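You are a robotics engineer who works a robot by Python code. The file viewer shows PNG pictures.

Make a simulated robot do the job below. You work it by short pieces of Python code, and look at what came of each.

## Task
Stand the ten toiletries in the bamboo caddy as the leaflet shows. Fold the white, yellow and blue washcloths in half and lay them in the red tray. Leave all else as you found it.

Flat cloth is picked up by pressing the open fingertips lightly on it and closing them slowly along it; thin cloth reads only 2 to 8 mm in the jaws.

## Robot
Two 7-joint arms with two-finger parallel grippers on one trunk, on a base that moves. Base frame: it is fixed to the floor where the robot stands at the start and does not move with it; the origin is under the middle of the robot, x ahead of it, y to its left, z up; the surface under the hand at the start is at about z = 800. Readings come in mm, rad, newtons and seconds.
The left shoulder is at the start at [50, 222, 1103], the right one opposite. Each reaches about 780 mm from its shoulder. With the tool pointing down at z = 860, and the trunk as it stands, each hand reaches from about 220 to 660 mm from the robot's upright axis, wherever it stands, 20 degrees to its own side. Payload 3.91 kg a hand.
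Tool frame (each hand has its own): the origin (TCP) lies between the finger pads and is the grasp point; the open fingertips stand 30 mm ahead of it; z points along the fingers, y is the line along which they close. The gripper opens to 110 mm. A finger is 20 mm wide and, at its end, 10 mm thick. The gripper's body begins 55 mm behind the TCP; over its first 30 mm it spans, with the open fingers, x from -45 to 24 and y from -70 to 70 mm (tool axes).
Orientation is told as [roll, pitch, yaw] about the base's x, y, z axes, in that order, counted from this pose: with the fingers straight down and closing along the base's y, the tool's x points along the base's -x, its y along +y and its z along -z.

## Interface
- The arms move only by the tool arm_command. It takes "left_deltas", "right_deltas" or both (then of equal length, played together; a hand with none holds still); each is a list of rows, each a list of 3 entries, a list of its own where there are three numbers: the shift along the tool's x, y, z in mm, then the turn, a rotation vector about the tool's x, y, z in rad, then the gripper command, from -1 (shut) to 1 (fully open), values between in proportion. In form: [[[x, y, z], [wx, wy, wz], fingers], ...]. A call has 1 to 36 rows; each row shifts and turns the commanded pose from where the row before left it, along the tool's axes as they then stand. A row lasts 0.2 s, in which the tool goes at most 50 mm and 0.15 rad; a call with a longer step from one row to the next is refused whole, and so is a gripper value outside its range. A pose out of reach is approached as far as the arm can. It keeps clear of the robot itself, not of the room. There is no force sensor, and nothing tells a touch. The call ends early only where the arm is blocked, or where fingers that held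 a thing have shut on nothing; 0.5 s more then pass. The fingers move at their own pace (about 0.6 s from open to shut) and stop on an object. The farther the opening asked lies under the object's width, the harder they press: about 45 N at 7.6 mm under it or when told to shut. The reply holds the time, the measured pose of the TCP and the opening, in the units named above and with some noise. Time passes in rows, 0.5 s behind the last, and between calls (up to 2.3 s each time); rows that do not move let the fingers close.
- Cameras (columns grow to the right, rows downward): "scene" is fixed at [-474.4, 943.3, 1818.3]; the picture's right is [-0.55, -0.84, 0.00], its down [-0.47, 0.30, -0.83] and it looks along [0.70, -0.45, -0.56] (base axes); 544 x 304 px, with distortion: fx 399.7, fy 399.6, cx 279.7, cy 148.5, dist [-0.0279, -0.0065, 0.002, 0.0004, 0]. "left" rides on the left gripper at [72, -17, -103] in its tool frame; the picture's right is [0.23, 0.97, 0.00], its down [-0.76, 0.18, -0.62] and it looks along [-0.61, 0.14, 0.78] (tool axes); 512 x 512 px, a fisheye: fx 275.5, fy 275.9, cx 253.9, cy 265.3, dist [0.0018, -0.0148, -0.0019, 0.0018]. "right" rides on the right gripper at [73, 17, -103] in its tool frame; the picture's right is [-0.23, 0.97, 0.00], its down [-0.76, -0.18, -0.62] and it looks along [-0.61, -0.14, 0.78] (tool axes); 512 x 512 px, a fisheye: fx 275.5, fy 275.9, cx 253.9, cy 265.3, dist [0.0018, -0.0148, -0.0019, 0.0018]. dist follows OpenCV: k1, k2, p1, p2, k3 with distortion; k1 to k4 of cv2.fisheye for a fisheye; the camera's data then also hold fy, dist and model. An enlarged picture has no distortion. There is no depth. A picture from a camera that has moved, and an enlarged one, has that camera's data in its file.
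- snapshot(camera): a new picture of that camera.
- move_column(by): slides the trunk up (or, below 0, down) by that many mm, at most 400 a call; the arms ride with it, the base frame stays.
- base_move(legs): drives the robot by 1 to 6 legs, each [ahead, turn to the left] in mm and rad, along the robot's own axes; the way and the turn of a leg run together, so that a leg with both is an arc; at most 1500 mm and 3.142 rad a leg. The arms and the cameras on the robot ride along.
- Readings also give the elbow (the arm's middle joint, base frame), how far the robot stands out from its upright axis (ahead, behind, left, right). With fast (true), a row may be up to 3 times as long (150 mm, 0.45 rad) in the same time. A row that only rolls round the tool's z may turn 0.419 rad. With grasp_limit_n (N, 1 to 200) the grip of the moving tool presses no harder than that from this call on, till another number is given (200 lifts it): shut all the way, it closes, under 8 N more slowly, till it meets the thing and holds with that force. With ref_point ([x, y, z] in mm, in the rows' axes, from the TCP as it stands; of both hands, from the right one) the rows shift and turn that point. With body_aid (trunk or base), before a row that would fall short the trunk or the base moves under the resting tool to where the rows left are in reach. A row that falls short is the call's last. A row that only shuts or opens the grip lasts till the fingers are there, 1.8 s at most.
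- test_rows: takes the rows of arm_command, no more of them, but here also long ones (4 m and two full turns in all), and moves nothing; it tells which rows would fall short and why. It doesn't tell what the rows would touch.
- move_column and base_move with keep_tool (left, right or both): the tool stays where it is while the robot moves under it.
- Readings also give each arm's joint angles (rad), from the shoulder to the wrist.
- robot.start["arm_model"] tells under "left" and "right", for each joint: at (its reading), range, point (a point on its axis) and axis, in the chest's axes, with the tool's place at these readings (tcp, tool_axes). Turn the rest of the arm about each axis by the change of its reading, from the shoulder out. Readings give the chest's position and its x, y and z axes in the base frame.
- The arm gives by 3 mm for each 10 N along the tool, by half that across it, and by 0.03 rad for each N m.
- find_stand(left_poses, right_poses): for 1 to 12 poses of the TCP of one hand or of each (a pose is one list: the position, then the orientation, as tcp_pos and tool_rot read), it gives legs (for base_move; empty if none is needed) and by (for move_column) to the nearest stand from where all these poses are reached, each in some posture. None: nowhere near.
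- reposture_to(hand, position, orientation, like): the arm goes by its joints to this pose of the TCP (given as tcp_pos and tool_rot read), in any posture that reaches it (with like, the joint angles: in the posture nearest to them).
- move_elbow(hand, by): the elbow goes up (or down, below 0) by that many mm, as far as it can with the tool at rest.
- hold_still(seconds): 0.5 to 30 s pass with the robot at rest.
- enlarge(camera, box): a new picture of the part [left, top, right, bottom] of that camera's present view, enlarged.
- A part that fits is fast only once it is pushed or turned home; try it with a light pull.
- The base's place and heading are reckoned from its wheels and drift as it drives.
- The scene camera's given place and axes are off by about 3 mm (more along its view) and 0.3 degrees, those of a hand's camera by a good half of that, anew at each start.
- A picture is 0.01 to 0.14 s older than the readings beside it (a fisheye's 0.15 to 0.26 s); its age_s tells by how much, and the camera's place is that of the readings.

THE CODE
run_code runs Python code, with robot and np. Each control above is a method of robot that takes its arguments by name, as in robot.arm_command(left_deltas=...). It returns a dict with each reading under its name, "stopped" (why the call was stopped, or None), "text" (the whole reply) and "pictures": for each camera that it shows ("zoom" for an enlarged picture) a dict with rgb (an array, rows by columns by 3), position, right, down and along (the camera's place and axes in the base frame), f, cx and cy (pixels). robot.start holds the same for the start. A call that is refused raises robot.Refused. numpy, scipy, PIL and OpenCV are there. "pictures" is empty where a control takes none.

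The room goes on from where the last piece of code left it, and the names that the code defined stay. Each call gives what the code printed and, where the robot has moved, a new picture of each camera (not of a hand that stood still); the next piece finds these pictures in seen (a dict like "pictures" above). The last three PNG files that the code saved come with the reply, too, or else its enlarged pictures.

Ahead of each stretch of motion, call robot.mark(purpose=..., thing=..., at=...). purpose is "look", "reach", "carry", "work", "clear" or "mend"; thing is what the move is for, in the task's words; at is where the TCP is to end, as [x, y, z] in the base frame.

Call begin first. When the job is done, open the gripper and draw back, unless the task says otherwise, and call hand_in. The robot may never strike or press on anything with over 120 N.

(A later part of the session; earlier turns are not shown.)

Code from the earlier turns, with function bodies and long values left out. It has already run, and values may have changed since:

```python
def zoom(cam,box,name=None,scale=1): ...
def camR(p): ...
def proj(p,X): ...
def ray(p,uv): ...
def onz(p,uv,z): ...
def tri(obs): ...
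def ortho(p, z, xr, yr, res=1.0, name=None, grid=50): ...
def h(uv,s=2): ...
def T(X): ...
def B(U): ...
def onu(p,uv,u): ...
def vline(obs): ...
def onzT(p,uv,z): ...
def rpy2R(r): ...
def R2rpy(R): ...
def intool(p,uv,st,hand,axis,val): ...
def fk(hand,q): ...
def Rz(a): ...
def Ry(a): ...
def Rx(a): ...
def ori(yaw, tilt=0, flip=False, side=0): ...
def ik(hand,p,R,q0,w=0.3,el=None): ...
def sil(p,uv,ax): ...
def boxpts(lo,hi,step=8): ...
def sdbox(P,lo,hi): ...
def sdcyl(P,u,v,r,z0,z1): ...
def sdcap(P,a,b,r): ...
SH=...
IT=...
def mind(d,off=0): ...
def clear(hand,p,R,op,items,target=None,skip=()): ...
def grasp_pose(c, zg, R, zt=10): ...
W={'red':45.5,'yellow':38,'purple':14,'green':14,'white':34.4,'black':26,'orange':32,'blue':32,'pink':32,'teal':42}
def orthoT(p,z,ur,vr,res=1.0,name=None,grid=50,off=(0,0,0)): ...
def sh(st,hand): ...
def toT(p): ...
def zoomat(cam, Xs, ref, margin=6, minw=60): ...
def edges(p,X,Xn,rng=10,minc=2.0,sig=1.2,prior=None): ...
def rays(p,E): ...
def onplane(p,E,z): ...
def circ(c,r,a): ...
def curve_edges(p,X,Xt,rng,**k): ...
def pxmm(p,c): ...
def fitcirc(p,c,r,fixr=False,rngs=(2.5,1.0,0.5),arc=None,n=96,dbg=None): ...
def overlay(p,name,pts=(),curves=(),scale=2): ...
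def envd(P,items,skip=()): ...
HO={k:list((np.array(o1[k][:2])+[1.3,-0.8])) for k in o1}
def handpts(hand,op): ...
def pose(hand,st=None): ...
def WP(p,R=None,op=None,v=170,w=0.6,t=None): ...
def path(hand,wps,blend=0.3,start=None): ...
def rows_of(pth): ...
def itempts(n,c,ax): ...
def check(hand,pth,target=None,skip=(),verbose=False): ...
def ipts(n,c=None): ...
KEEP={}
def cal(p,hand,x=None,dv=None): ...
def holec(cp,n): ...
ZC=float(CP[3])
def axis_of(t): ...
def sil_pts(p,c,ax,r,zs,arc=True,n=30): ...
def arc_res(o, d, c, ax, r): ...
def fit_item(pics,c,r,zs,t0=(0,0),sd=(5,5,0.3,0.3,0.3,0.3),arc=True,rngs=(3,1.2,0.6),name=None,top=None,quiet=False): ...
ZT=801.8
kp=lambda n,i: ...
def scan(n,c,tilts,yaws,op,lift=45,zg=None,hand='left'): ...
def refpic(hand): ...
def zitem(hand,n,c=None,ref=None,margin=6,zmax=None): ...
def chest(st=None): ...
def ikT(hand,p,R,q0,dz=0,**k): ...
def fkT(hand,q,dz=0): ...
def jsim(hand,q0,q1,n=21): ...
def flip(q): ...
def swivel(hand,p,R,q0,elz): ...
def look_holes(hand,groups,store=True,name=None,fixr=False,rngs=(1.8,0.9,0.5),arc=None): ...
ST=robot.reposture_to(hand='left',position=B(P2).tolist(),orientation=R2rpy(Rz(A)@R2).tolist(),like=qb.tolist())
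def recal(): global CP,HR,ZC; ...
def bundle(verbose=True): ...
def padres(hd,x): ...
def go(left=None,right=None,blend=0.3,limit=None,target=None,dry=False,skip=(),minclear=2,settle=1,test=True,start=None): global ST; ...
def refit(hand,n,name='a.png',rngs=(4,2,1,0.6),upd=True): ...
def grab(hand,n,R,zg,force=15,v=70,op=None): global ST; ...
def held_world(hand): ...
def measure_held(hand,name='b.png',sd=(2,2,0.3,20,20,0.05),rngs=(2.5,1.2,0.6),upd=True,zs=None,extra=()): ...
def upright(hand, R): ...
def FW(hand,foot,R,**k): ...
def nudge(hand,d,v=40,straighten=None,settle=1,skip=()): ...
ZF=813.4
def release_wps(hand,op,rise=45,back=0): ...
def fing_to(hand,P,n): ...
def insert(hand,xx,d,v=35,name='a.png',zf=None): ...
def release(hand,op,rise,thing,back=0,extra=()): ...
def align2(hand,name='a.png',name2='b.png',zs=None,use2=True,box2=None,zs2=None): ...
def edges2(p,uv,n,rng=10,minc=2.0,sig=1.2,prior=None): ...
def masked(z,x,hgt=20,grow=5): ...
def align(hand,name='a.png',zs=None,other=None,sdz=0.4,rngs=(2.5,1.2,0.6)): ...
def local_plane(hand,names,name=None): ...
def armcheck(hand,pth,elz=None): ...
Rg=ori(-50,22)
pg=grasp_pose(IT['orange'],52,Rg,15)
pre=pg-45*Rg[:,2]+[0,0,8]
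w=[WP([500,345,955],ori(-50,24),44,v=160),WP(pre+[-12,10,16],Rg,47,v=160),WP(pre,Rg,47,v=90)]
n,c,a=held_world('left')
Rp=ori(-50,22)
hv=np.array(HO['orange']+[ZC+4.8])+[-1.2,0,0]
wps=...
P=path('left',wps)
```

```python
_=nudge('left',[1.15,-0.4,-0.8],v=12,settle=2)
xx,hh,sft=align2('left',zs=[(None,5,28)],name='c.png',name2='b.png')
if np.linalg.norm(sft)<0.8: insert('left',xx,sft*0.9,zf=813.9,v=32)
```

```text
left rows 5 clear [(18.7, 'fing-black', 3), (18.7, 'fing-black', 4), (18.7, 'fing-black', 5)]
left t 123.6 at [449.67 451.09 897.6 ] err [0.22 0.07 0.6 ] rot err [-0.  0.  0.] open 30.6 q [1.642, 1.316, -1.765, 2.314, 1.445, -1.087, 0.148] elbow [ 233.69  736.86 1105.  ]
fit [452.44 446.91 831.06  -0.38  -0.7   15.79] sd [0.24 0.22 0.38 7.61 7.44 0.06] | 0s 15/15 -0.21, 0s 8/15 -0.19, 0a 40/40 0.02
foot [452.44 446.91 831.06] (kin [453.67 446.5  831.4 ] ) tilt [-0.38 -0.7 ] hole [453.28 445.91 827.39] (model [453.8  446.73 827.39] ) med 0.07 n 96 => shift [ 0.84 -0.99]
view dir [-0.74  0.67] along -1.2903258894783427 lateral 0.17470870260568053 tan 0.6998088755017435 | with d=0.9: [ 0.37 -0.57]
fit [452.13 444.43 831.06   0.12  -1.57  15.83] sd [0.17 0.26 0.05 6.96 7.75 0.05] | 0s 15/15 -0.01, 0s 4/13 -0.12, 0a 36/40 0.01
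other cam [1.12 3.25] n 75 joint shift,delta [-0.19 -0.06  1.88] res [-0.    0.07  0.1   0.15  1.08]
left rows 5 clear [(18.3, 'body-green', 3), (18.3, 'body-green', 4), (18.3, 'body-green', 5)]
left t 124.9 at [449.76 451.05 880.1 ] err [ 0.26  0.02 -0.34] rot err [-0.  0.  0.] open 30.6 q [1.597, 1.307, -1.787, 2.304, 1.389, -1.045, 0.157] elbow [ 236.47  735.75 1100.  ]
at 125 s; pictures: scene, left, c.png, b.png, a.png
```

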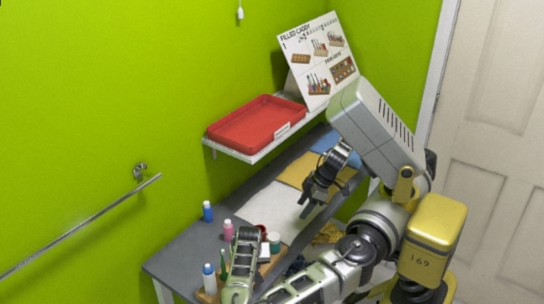

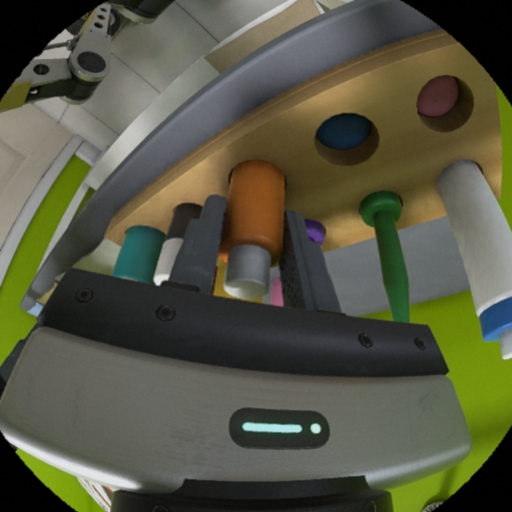

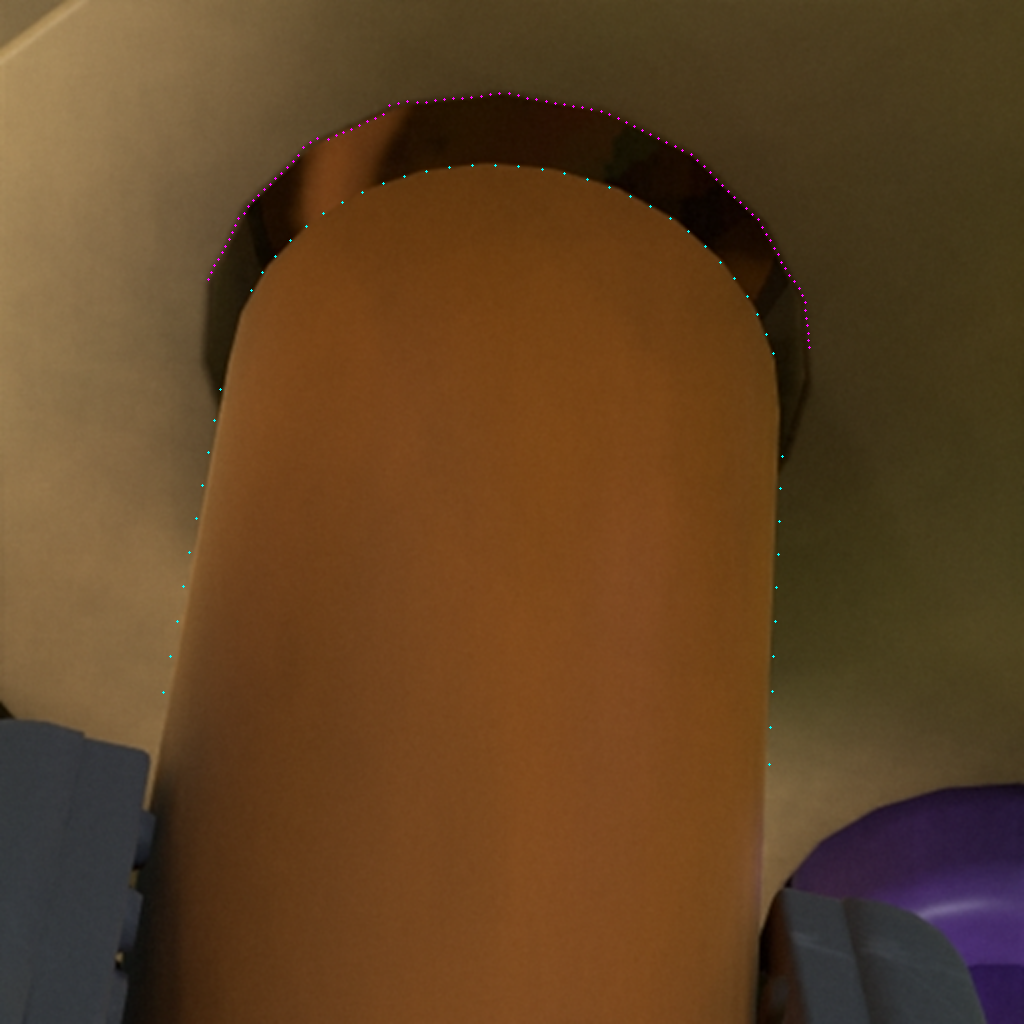

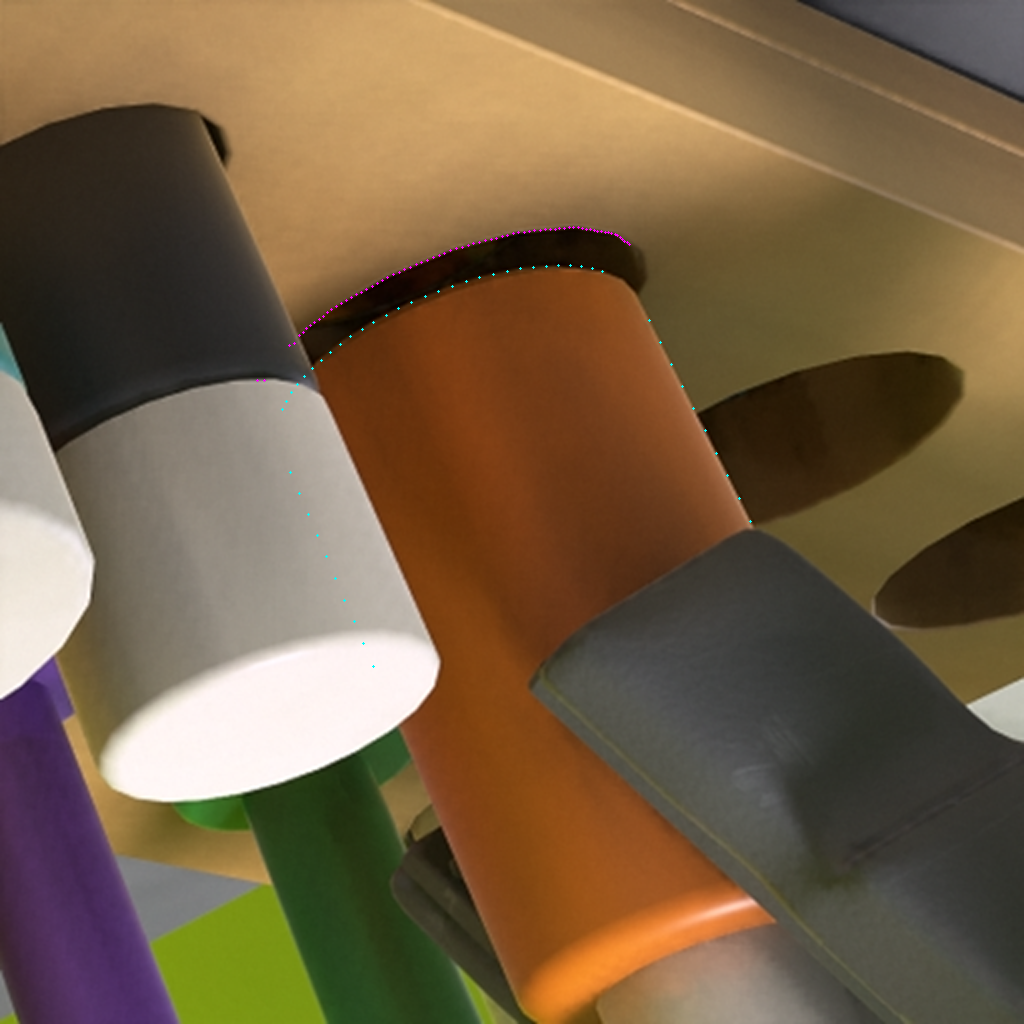

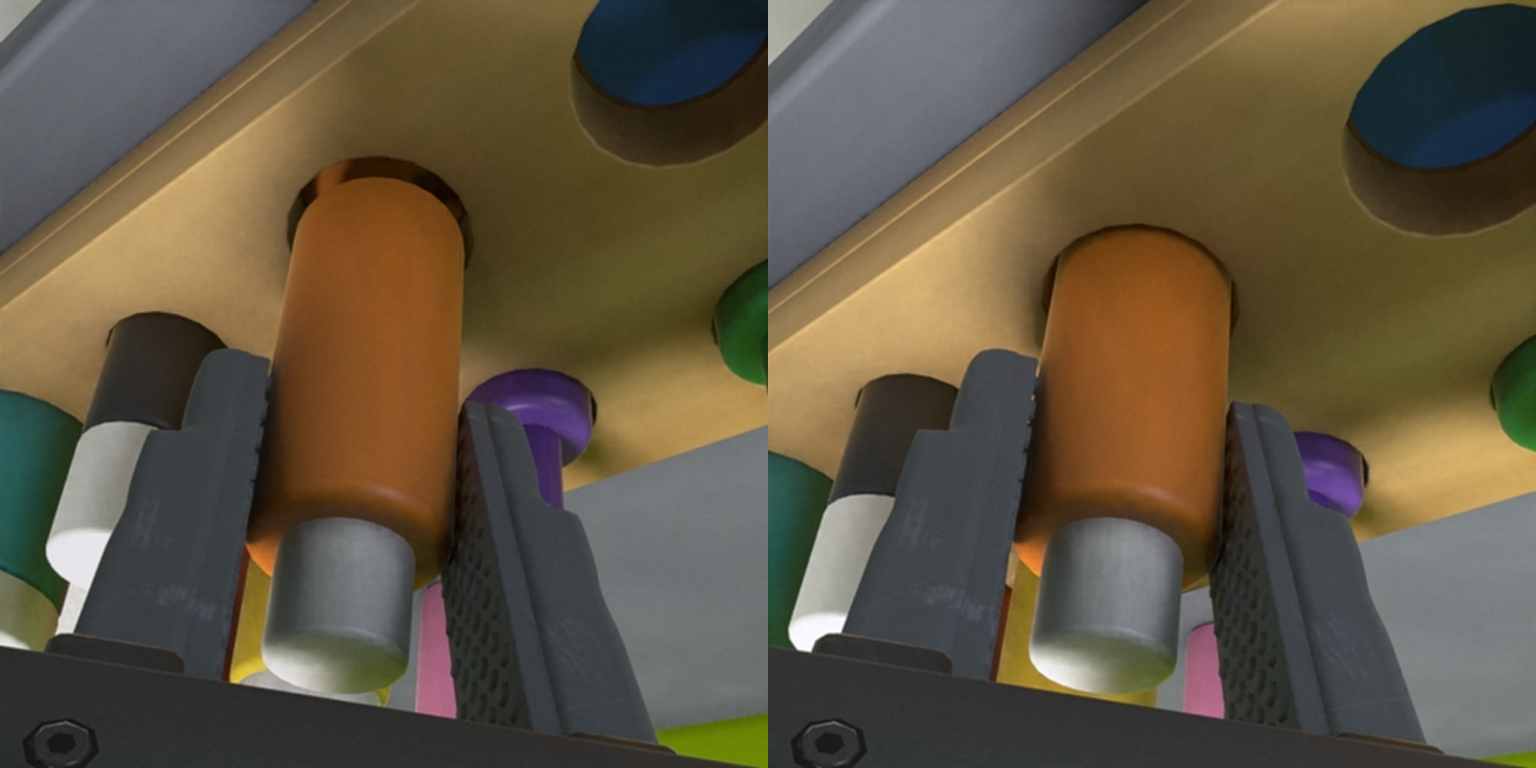

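```python
release('left',42,72,"orange bottle",back=0)
scan('blue',IT['blue'],(22,26,30),(-45,-35,-25,-15,-5),46,lift=35,zg=(52,15))
scan('blue',HO['blue']+[ZF],(22,26,30),(-65,-55,-45,-35,-25),41,lift=0,zg=(52,15))
Rg=ori(-22,25); pg=grasp_pose(IT['blue'],52,Rg,15); pre=pg-45*Rg[:,2]+[-3,1,3]
w=[WP([470,395,975],ori(-45,23),44,v=150),WP([560,375,975],ori(-38,24),46,v=200),WP(pre+[-45,14,40],Rg,47,v=210),WP(pre,Rg,47,v=100)]
P=path('left',w); print(fing_to('left',P,'blue')); print(check('left',P,verbose=True)); print(armcheck('left',P)); print(armcheck('left',[(pg,Rg,42),(pg+[0,0,35],Rg,42)],1150))
robot.mark(purpose="reach",thing="blue bottle",at=B(pg).tolist())
_=go(left=w,settle=2,minclear=10)
xx=refit('left','blue')
```

```text
fingers to item [-1.2, 1.5, 3.6, 4.5, 4.6, 12.5, 22.7]
left rows 6 clear [(17.0, 'fing-black', 3), (17.2, 'fing-black', 2), (17.2, 'fing-black', 4)]
left t 126.9 at [449.2  451.27 952.  ] err [-0.56  0.22 -0.1 ] rot err [-0.  0.  0.] open 40.6 q [1.805, 1.319, -1.716, 2.316, 1.62, -1.211, 0.134] elbow [ 231.83  737.6  1120.  ]
blue 22 -45:3bwal -35:8fwal -25:12fwal -15:16fwal -5:10wshe
blue 26 -45:5fwal -35:7fwal -25:11fwal -15:15fwal -5:12wshe
blue 30 -45:4fwal -35:7fwal -25:10fwal -15:12bpin -5:14bpin
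blue 22 -65:6bwhi -55:12bwhi -45:12fora -35:9fora -25:8fora
blue 26 -65:6bwhi -55:12bwhi -45:11fora -35:8fora -25:8fora
blue 30 -65:6bwhi -55:13bwhi -45:10fora -35:8fora -25:7fora
[267.6, 261.8, 248.9, 230.6, 199.4, 164.0, 128.6, 94.3, 64.1, 43.5, 26.8, 15.6, 13.7]
[(17.9, 'fing-purple', 0), (12.7, 'fing-purple', 1), (14.6, 'fing-purple', 2), (18.2, 'fing-purple', 3), (28.2, 'fing-purple', 4), (47.5, 'fing-yellow', 5), (53.3, 'fing-pink', 6), (41.0, 'fing-pink', 7), (43.6, 'body-shelf', 8), (43.5, 'fing-blue', 9), (26.8, 'fing-blue', 10), (15.6, 'fing-blue', 11), (13.7, 'fing-blue', 12)]
[(12.7, 'fing-purple', 1), (13.7, 'fing-blue', 12), (14.6, 'fing-purple', 2)]
158gree 166purp 149shel 98shel 64shel 51shel 46shel 46shel elbow [ 416.2   561.5  1113.61] q [ 1.63  0.44 -1.73  1.21  1.48 -1.06  0.44]
48shel 38shel elbow [ 424.31  522.6  1150.03] q [ 1.77  0.29 -2.1   1.05  1.84 -0.86  0.34]
left rows 14 clear [(12.7, 'fing-purple', 1), (13.7, 'fing-blue', 12), (13.7, 'fing-blue', 13)]
left t 129.8 at [710.73 347.15 910.8 ] err [ 0.45  0.65 -0.38] rot err [-4.82  0.14  0.25] open 46.6 q [1.609, 0.443, -1.703, 1.21, 1.468, -1.072, 0.436] elbow [ 416.2   562.84 1109.  ]
fit [738.92 334.13 801.8    0.     0.    15.83] sd [0.13 0.07 0.01 0.01 0.01 0.07] | 0s 15/15 -0.00, 0s 15/15 -0.04, 0a 40/40 0.00
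blue moved [ 2.12 -1.87]
at 130 s; pictures: scene, left, a.png
```

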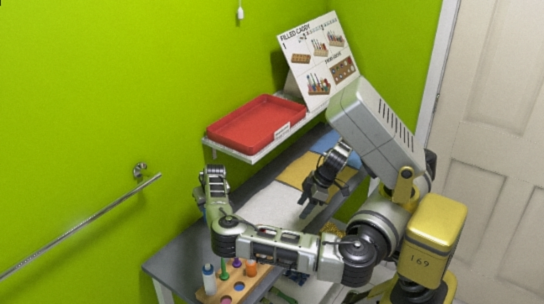

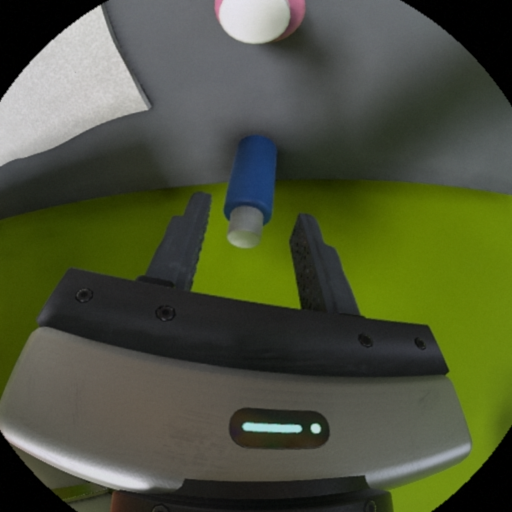

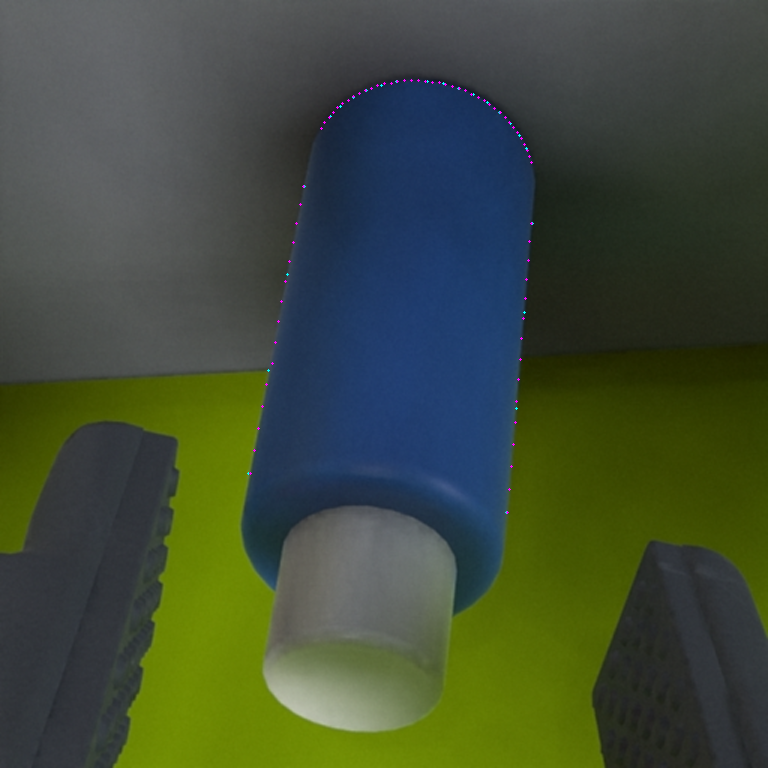

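```python
z=zitem('left','blue'); L=cal(refpic('left'),'left')
print('table back edge',onz(L,(200,181.5),801),onz(L,(320,180.5),801))
ub=onz(L,(320,180.5),801)[0]
IT['blue']=[IT['blue'][0]+0.7,IT['blue'][1]-0.3,ZT]; Rg=ori(-19,25)
pg=grasp_pose(IT['blue'],52,Rg,16); F,Bd=handpts('left',46); print('max u',(F@Rg.T+pg)[:,0].max(),(Bd@Rg.T+pg)[:,0].max())
assert (F@Rg.T+pg)[:,0].max()<ub-4
grab('left','blue',Rg,(52,16),force=15,v=65)
W['blue']=ST['left_opening']
n,c,a=held_world('left'); Rp=ori(-48,25); hv=np.array(HO['blue']+[ZC+4.8])+[-0.5,0,0]
wps=[FW('left',c+[-6,5,32],ori(-21,25),v=110),FW('left',[665,405,925],ori(-35,25),v=190),FW('left',[570,465,978],Rp,v=210),FW('left',[470,500,978],Rp,v=210),FW('left',hv+[-3,0,110],Rp,v=170),FW('left',hv+[0,0,45],Rp,v=170),FW('left',hv+[0,0,10],Rp,v=120),FW('left',hv,Rp,v=45)]
P=path('left',wps); print(check('left',P,verbose=True)); print(armcheck('left',P))
robot.mark(purpose="carry",thing="blue bottle",at=B(wps[-1]['p']-[0,0,18]).tolist())
_=go(left=wps,settle=2,minclear=9)
xx,hh,sft=align2('left',zs=[(None,5,28)])
```

```text
table back edge [770.64 275.31 801.  ] [776.55 383.36 801.  ]
max u 764.8430373152174 756.008397068148
clear [(10.9, 'fing-wall', 6), (12.5, 'fing-wall', 5), (16.6, 'fing-wall', 4)] target 6.47661236717994
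None t 133.0 err [ 0.29 -0.34 -0.  ] rot err [7.09 1.08 1.95] open 30.6 foot in tool [22.11 -0.21 63.04] q [1.532, 0.319, -1.738, 1.011, 1.45, -1.002, 0.435]
[(13.3, 'fing-wall', 0), (14.5, 'fing-wall', 1), (19.0, 'fing-wall', 2), (31.5, 'fing-wall', 3), (49.7, 'fing-wall', 4), (46.0, 'item-pink', 5), (52.6, 'item-pink', 6), (68.4, 'body-rail', 7), (61.6, 'item-purple', 8), (39.3, 'item-purple', 9), (27.7, 'item-green', 10), (26.1, 'item-green', 11), (27.4, 'item-green', 12), (31.6, 'fing-green', 13), (21.7, 'fing-green', 14), (23.3, 'fing-orange', 15), (16.6, 'fing-orange', 16), (14.6, 'fing-orange', 17), (14.6, 'fing-orange', 18)]
[(13.3, 'fing-wall', 0), (14.5, 'fing-wall', 1), (14.6, 'fing-orange', 17)]
41shel 40shel 80shel 90rail 143rail 212rail 229gree 178gree 138gree 127gree 127gree elbow [ 173.61  750.81 1100.88] q [ 1.62  1.52 -1.75  2.27  1.52 -1.04 -0.09]
left rows 20 clear [(13.3, 'fing-wall', 0), (14.5, 'fing-wall', 1), (14.6, 'fing-orange', 17)]
left t 137.1 at [448.76 509.8  897.3 ] err [-0.34  0.48 -1.39] rot err [-5.26  1.38 -2.01] open 30.6 q [1.541, 1.529, -1.67, 2.272, 1.525, -1.038, -0.098] elbow [ 172.39  750.55 1099.  ]
fit [452.17 505.44 830.48   1.73   5.64  15.79] sd [0.26 0.23 0.38 7.54 7.51 0.06] | 0s 11/15 -0.29, 0s 12/15 -0.20, 0a 40/40 0.02
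foot [452.17 505.44 830.48] (kin [453.09 504.85 830.82] ) tilt [1.73 5.64] hole [453.65 504.01 827.39] (model [454.03 504.73 827.39] ) med 0.07 n 96 => shift [ 1.49 -1.43]
view dir [-0.76  0.65] along -2.059748470981948 lateral 0.13453367410758038 tan 0.768470256076579 | with d=0.9: [ 0.96 -0.99]
fit [451.86 502.43 830.48  -0.97  -1.33  15.86] sd [0.18 0.32 0.05 7.06 7.8  0.06] | 0s 15/15 0.03, 0s 1/5 0.09, 0a 25/26 0.02
other cam [1.55 3.39] n 57 joint shift,delta [ 0.32 -0.45  1.86] res [0.   0.09 0.14 0.09 1.06]
at 137 s; pictures: scene, left, a.png, b.png
```

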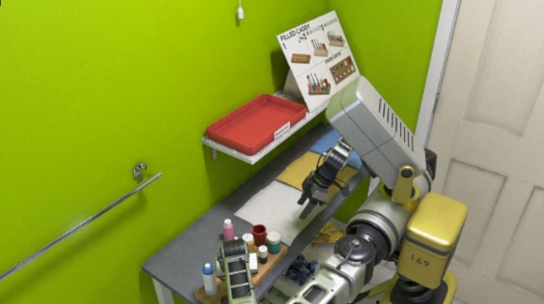

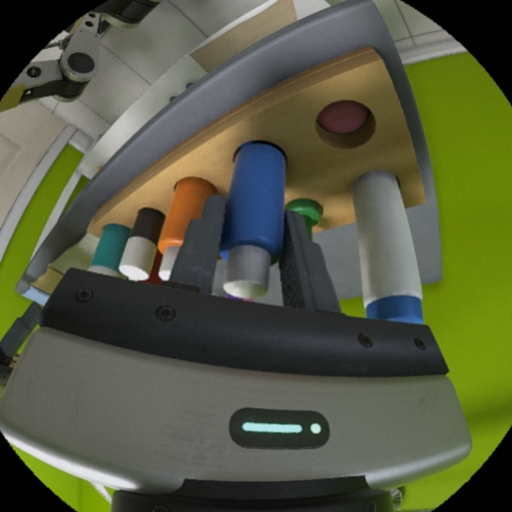

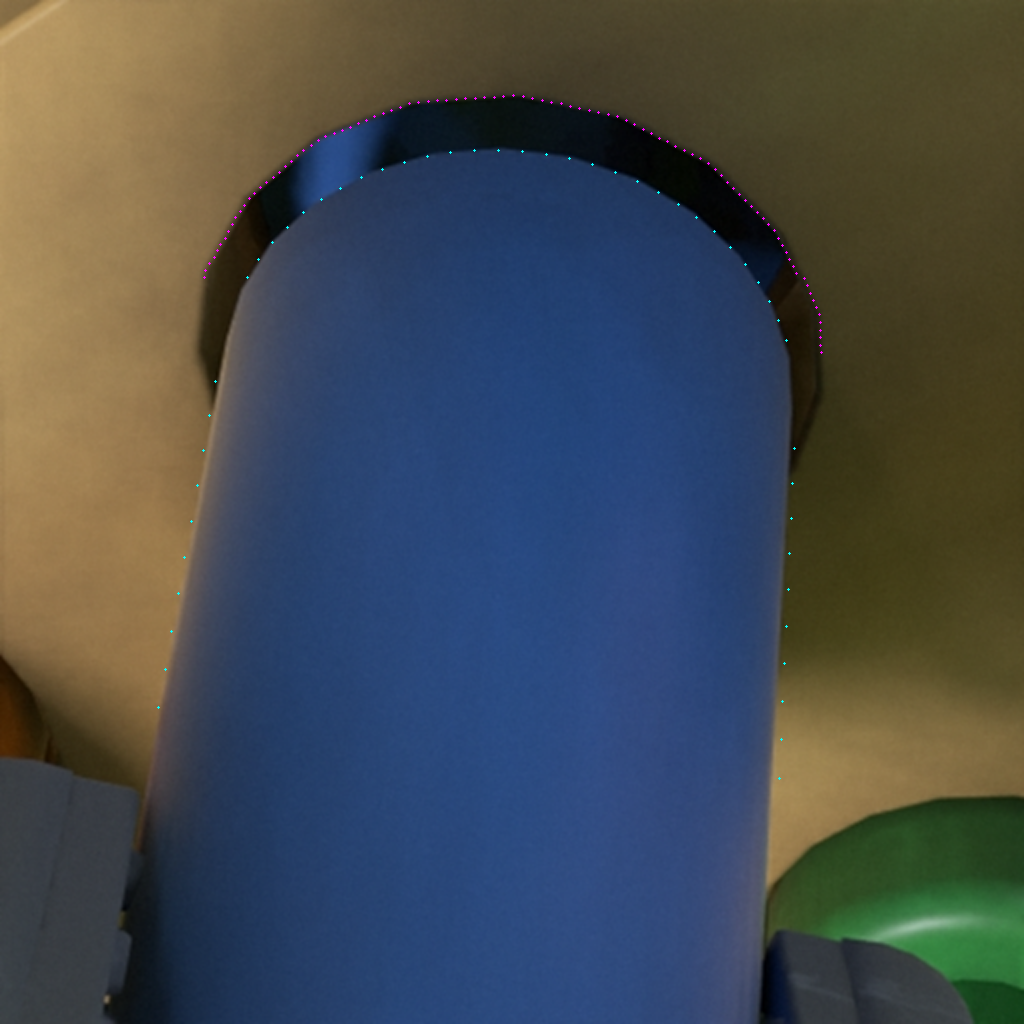

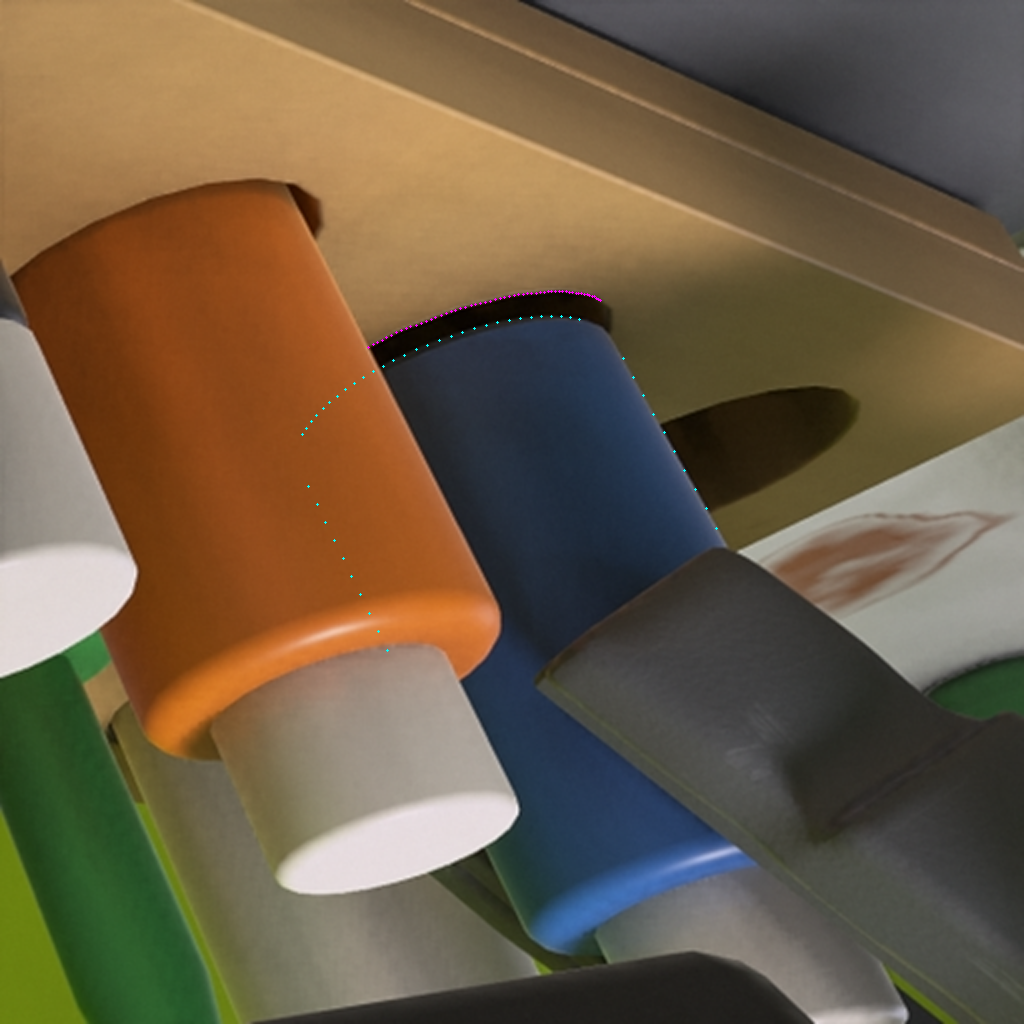

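```python
insert('left',xx,(0.3,-0.4),zf=813.9,v=32)
```

```text
left rows 5 clear [(14.6, 'fing-orange', 2), (14.6, 'fing-orange', 3), (14.6, 'fing-orange', 4)]
left t 138.2 at [448.94 509.73 881.1 ] err [-0.11  0.33  0.38] rot err [ 0.6  -0.68  0.42] open 30.6 q [1.503, 1.52, -1.695, 2.262, 1.482, -0.99, -0.094] elbow [ 174.62  750.74 1098.  ]
at 138 s; pictures: scene, left, a.png
```

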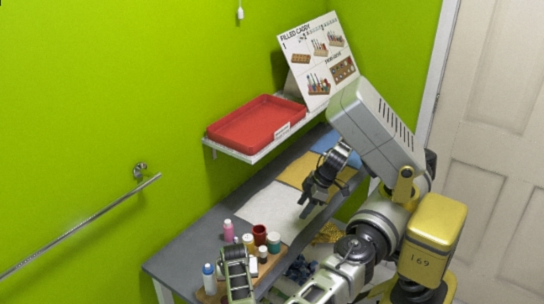

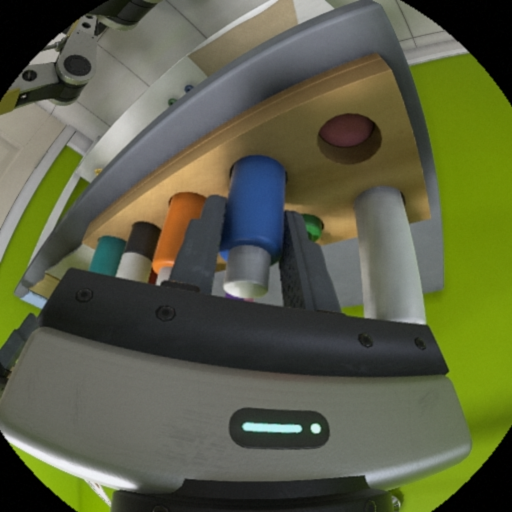

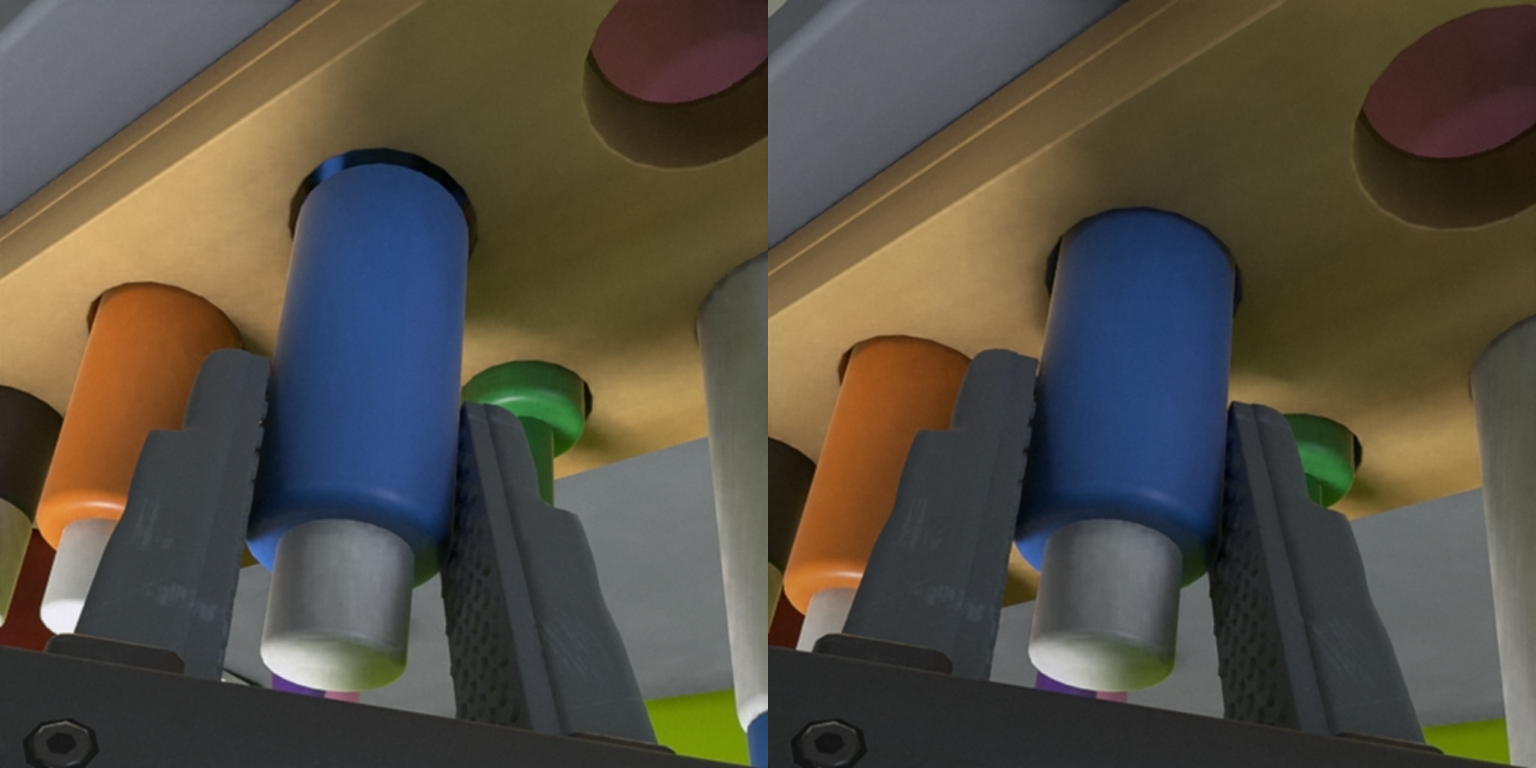

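```python
release('left',42,112,"blue bottle",back=0)
scan('pink',IT['pink'],(10,15,20,25),(-95,-85,-75,-20,-10,0),46,lift=35,zg=(52,15))
scan('pink',HO['pink']+[ZF],(10,15,20,25),(-65,-55,-45,-35,-25,-15),41,lift=0,zg=(52,15))
```

```text
fingers to item [-1.2, 0.9, 3.5, 4.4, 4.5, 10.1, 26.7, 50.8, 62.3]
left rows 8 clear [(13.0, 'fing-orange', 3), (13.0, 'fing-orange', 4), (13.1, 'fing-orange', 2)]
left t 140.5 at [448.5  509.69 994.  ] err [-0.45 -0.04  0.9 ] rot err [ 0.14  1.34 -0.42] open 42.6 q [1.688, 1.51, -1.44, 2.253, 1.765, -1.323, -0.075] elbow [ 177.78  750.55 1109.  ]
pink 10 -95:35bpin -85:35bpin -75:32byel -20:33bpur -10:35bpin 0:29wshe
pink 15 -95:34bpin -85:34byel -75:28byel -20:32byel -10:32byel 0:29wshe
pink 20 -95:34ftab -85:33byel -75:25byel -20:22byel -10:22byel 0:27byel
pink 25 -95:34ftab -85:32byel -75:21bgre -20:13byel -10:13byel 0:19btea
pink 10 -65:7fwhi -55:10fwhi -45:13fwhi -35:11fblu -25:8fblu -15:6fblu
pink 15 -65:7fwhi -55:9fwhi -45:12fwhi -35:10fblu -25:9fblu -15:6fblu
pink 20 -65:7fwhi -55:8fwhi -45:11fwhi -35:9fblu -25:8fblu -15:7fblu
pink 25 -65:7fwhi -55:7fwhi -45:10fwhi -35:8fblu -25:8fblu -15:7fblu
at 140 s; pictures: scene, left
```

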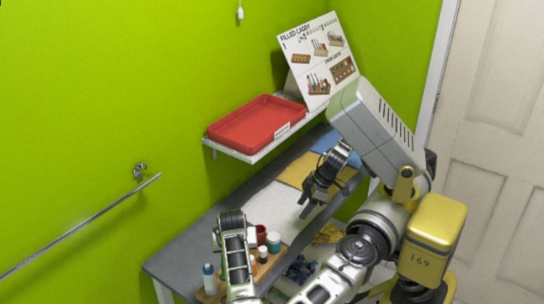

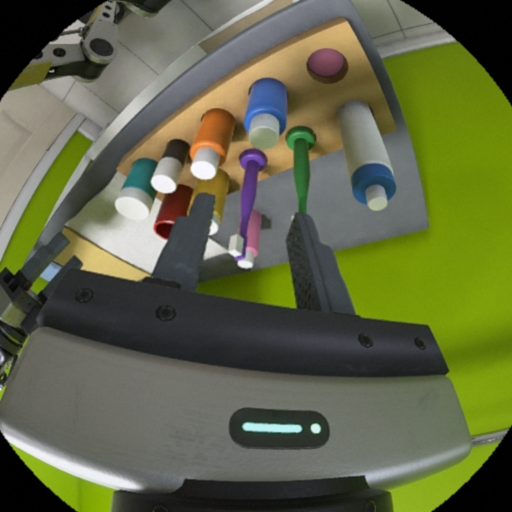

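```python
Rg=ori(-15,18); pg=grasp_pose(IT['pink'],52,Rg,15); pre=pg-45*Rg[:,2]+[0,0,6]
w=[WP([490,450,1003],ori(-38,22),44,v=170),WP([570,385,990],ori(-20,19),46,v=200),WP(pre+[-8,3,28],Rg,47,v=180),WP(pre,Rg,47,v=100)]
P=path('left',w); print(fing_to('left',P,'pink')); print(check('left',P,verbose=True)); print(armcheck('left',P))
robot.mark(purpose="reach",thing="pink bottle",at=B(pg).tolist())
_=go(left=w,settle=2,minclear=10)
xx=refit('left','pink')
```

```text
[207.2, 199.1, 178.5, 154.9, 128.5, 100.7, 77.3, 50.7, 27.2, 15.3, 13.3]
[(27.0, 'fing-green', 0), (23.4, 'fing-green', 1), (18.6, 'fing-green', 2), (23.3, 'fing-purple', 3), (17.6, 'fing-purple', 4), (37.7, 'fing-purple', 5), (59.4, 'body-shelf', 6), (44.1, 'body-shelf', 7), (27.2, 'fing-pink', 8), (15.3, 'fing-pink', 9), (13.3, 'fing-pink', 10)]
[(13.3, 'fing-pink', 10), (15.3, 'fing-pink', 9), (17.6, 'fing-purple', 4)]
203gree 195gree 179shel 105shel 60shel 54shel 54shel elbow [ 384.29  623.05 1107.2 ] q [ 1.59  0.67 -1.62  1.73  1.35 -1.32  0.83]
left rows 12 clear [(13.3, 'fing-pink', 10), (13.3, 'fing-pink', 11), (13.3, 'fing-pink', 12)]
left t 142.9 at [600.62 367.18 916.6 ] err [ 1.33  0.58 -0.26] rot err [ 3.59 -4.94  0.74] open 45.4 q [1.588, 0.672, -1.602, 1.724, 1.346, -1.332, 0.827] elbow [ 384.2   622.98 1103.  ]
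fit [617.51 360.99 801.8    0.     0.    15.83] sd [0.12 0.07 0.01 0.01 0.01 0.07] | 0s 15/15 0.01, 0s 15/15 -0.03, 0a 40/40 0.00
pink moved [ 0.31 -0.81]
at 143 s; pictures: scene, left, a.png
```

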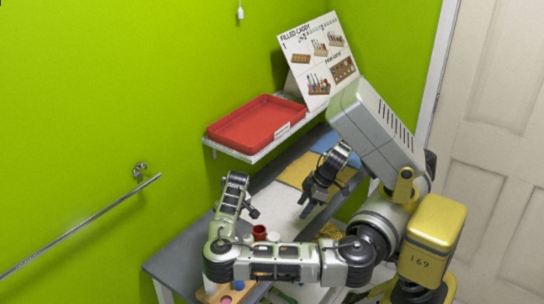

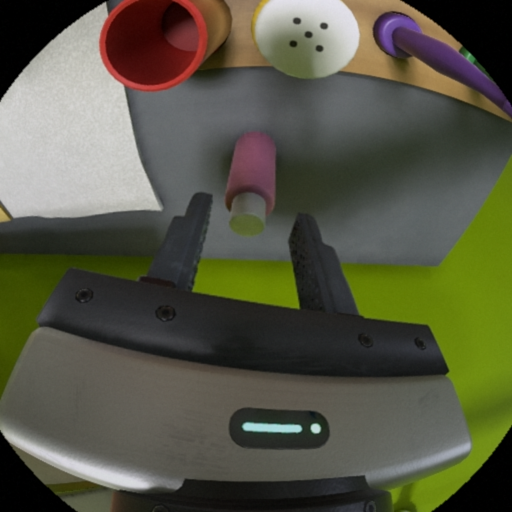

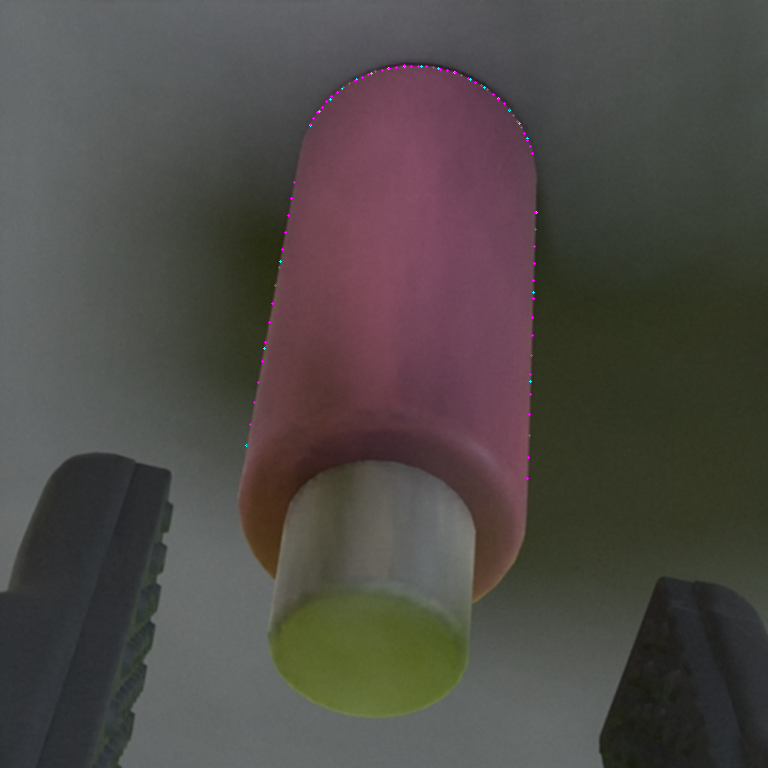

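```python
KEEP['wc_left']=cal(toT(zoom('left',[0,60,200,260])),'left')
IT['pink']=[IT['pink'][0]+0.7,IT['pink'][1]-0.2,ZT]
grab('left','pink',Rg,(52,15),force=15,v=70)
W['pink']=ST['left_opening']
n,c,a=held_world('left'); Rp=ori(-42,18); hv=np.array(HO['pink']+[ZC+5.6])+[-0.5,0,0]
wps=[FW('left',c+[-1,4,50],Rg,v=130),FW('left',[605,405,950],ori(-22,18),v=190),FW('left',[550,465,980],ori(-34,18),v=210),FW('left',[462,548,978],Rp,v=210),FW('left',hv+[-3,0,110],Rp,v=170),FW('left',hv+[0,0,45],Rp,v=170),FW('left',hv+[0,0,10],Rp,v=120),FW('left',hv,Rp,v=45)]
P=path('left',wps); print(check('left',P,verbose=True)); print(armcheck('left',P))
robot.mark(purpose="carry",thing="pink bottle",at=B(wps[-1]['p']-[0,0,19]).tolist())
_=go(left=wps,settle=2,minclear=9)
xx,hh,sft=align2('left',zs=[(None,5,28)])
```

```text
clear [(25.7, 'body-yellow', 6), (29.2, 'body-yellow', 5), (38.6, 'body-yellow', 4)] target 6.673059606213087
None t 146.0 err [ 0.06 -0.39  0.23] rot err [-0.5   5.48 -1.42] open 30.7 foot in tool [15.96  0.5  64.71] q [1.527, 0.623, -1.665, 1.635, 1.304, -1.234, 0.812]
[(26.5, 'body-yellow', 0), (35.6, 'body-yellow', 1), (42.9, 'body-purple', 2), (50.0, 'body-purple', 3), (51.9, 'body-shelf', 4), (63.5, 'body-shelf', 5), (60.1, 'item-purple', 6), (36.2, 'item-purple', 7), (31.8, 'item-purple', 8), (28.9, 'item-green', 9), (32.6, 'item-green', 10), (41.3, 'item-white', 11), (28.0, 'item-white', 12), (21.8, 'fing-white', 13), (15.3, 'fing-white', 14), (15.2, 'fing-white', 15), (13.9, 'fing-blue', 16), (13.9, 'fing-blue', 17)]
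[(13.9, 'fing-blue', 16), (13.9, 'fing-blue', 17), (15.2, 'fing-white', 15)]
53shel 49shel 80shel 144tray 196rail 245gree 221whit 164whit 135whit 133whit elbow [ 159.89  752.12 1095.28] q [ 1.58  1.57 -1.64  2.17  1.58 -1.22 -0.13]
left rows 19 clear [(13.9, 'fing-blue', 16), (13.9, 'fing-blue', 17), (13.9, 'fing-blue', 18)]
left t 149.9 at [449.51 565.38 897.9 ] err [-0.68 -0.06 -1.59] rot err [ 0.83 -4.78  2.04] open 30.6 q [1.487, 1.574, -1.573, 2.176, 1.56, -1.19, -0.131] elbow [ 159.21  752.58 1100.  ]
fit [452.23 562.95 831.1   -4.9   -1.66  15.79] sd [0.24 0.18 0.38 7.7  7.2  0.06] | 0s 15/15 -0.22, 0s 9/15 -0.25, 0a 39/40 0.02
foot [452.23 562.95 831.1 ] (kin [453.41 562.73 831.42] ) tilt [-4.9  -1.66] hole [453.22 562.39 827.39] (model [454.26 562.73 827.39] ) med 0.09 n 96 => shift [ 0.99 -0.56]
view dir [-0.84  0.54] along -1.1394077867067334 lateral -0.07026200022653482 tan 0.6201938335303429 | with d=0.9: [ 0.53 -0.26]
fit [452.73 562.09 831.1    0.63  -1.21  15.86] sd [0.2  0.38 0.05 7.26 7.82 0.06] | 0s 13/15 0.06, 0s 0/4 9.00, 0a 22/23 0.02
other cam [0.95 2.08] n 51 joint shift,delta [ 0.4  -0.19  0.98] res [ 0.01  0.09  0.15 -0.06  0.18]
at 150 s; pictures: scene, left, a.png, b.png
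```

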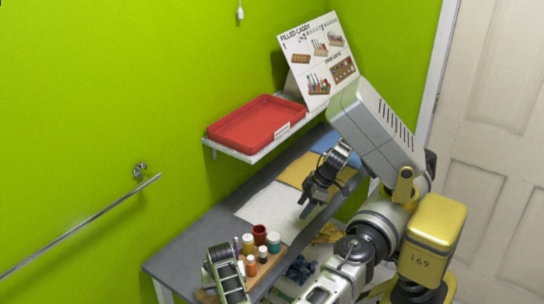

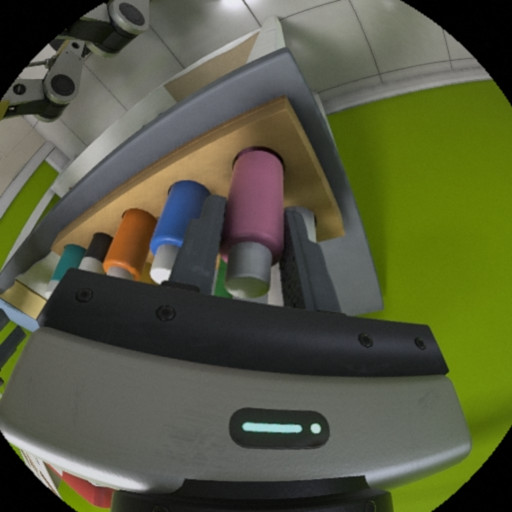

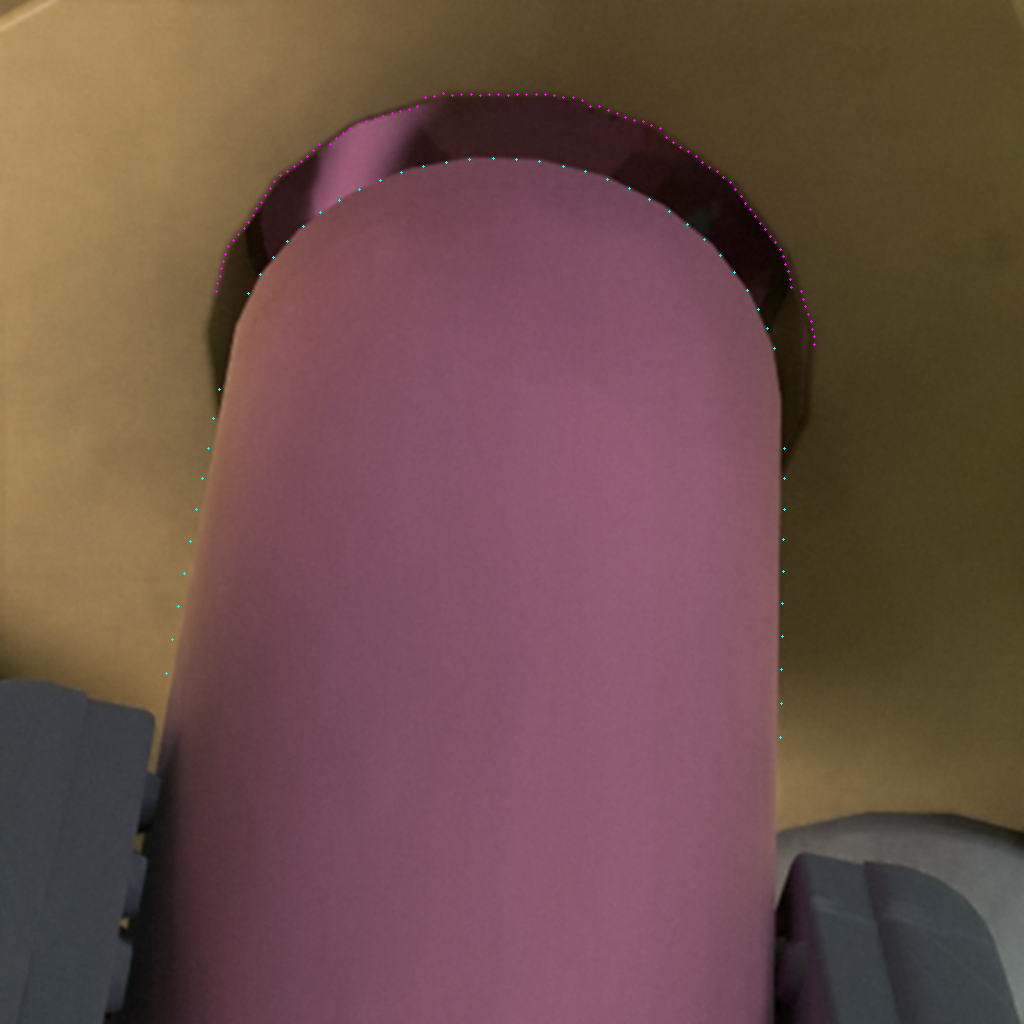

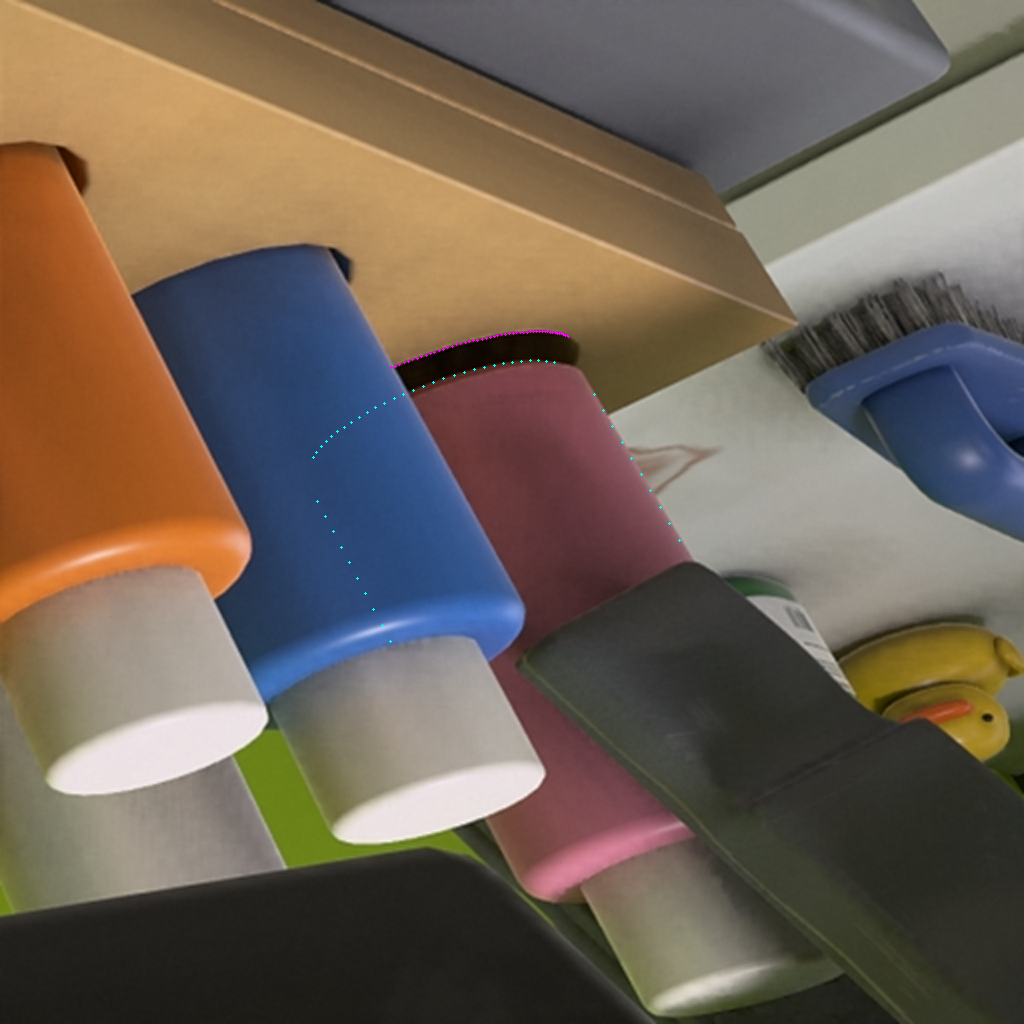

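```python
insert('left',xx,(0.3,-0.15),zf=813.4,v=32)
```

```text
left rows 6 clear [(13.8, 'fing-blue', 2), (13.8, 'fing-blue', 3), (13.8, 'fing-blue', 4)]
left t 151.2 at [449.53 565.16 880.5 ] err [-0.28 -0.07  0.3 ] rot err [0. 0. 0.] open 30.6 q [1.45, 1.567, -1.599, 2.169, 1.524, -1.138, -0.129] elbow [ 161.07  751.84 1098.  ]
at 151 s; pictures: scene, left, a.png
```

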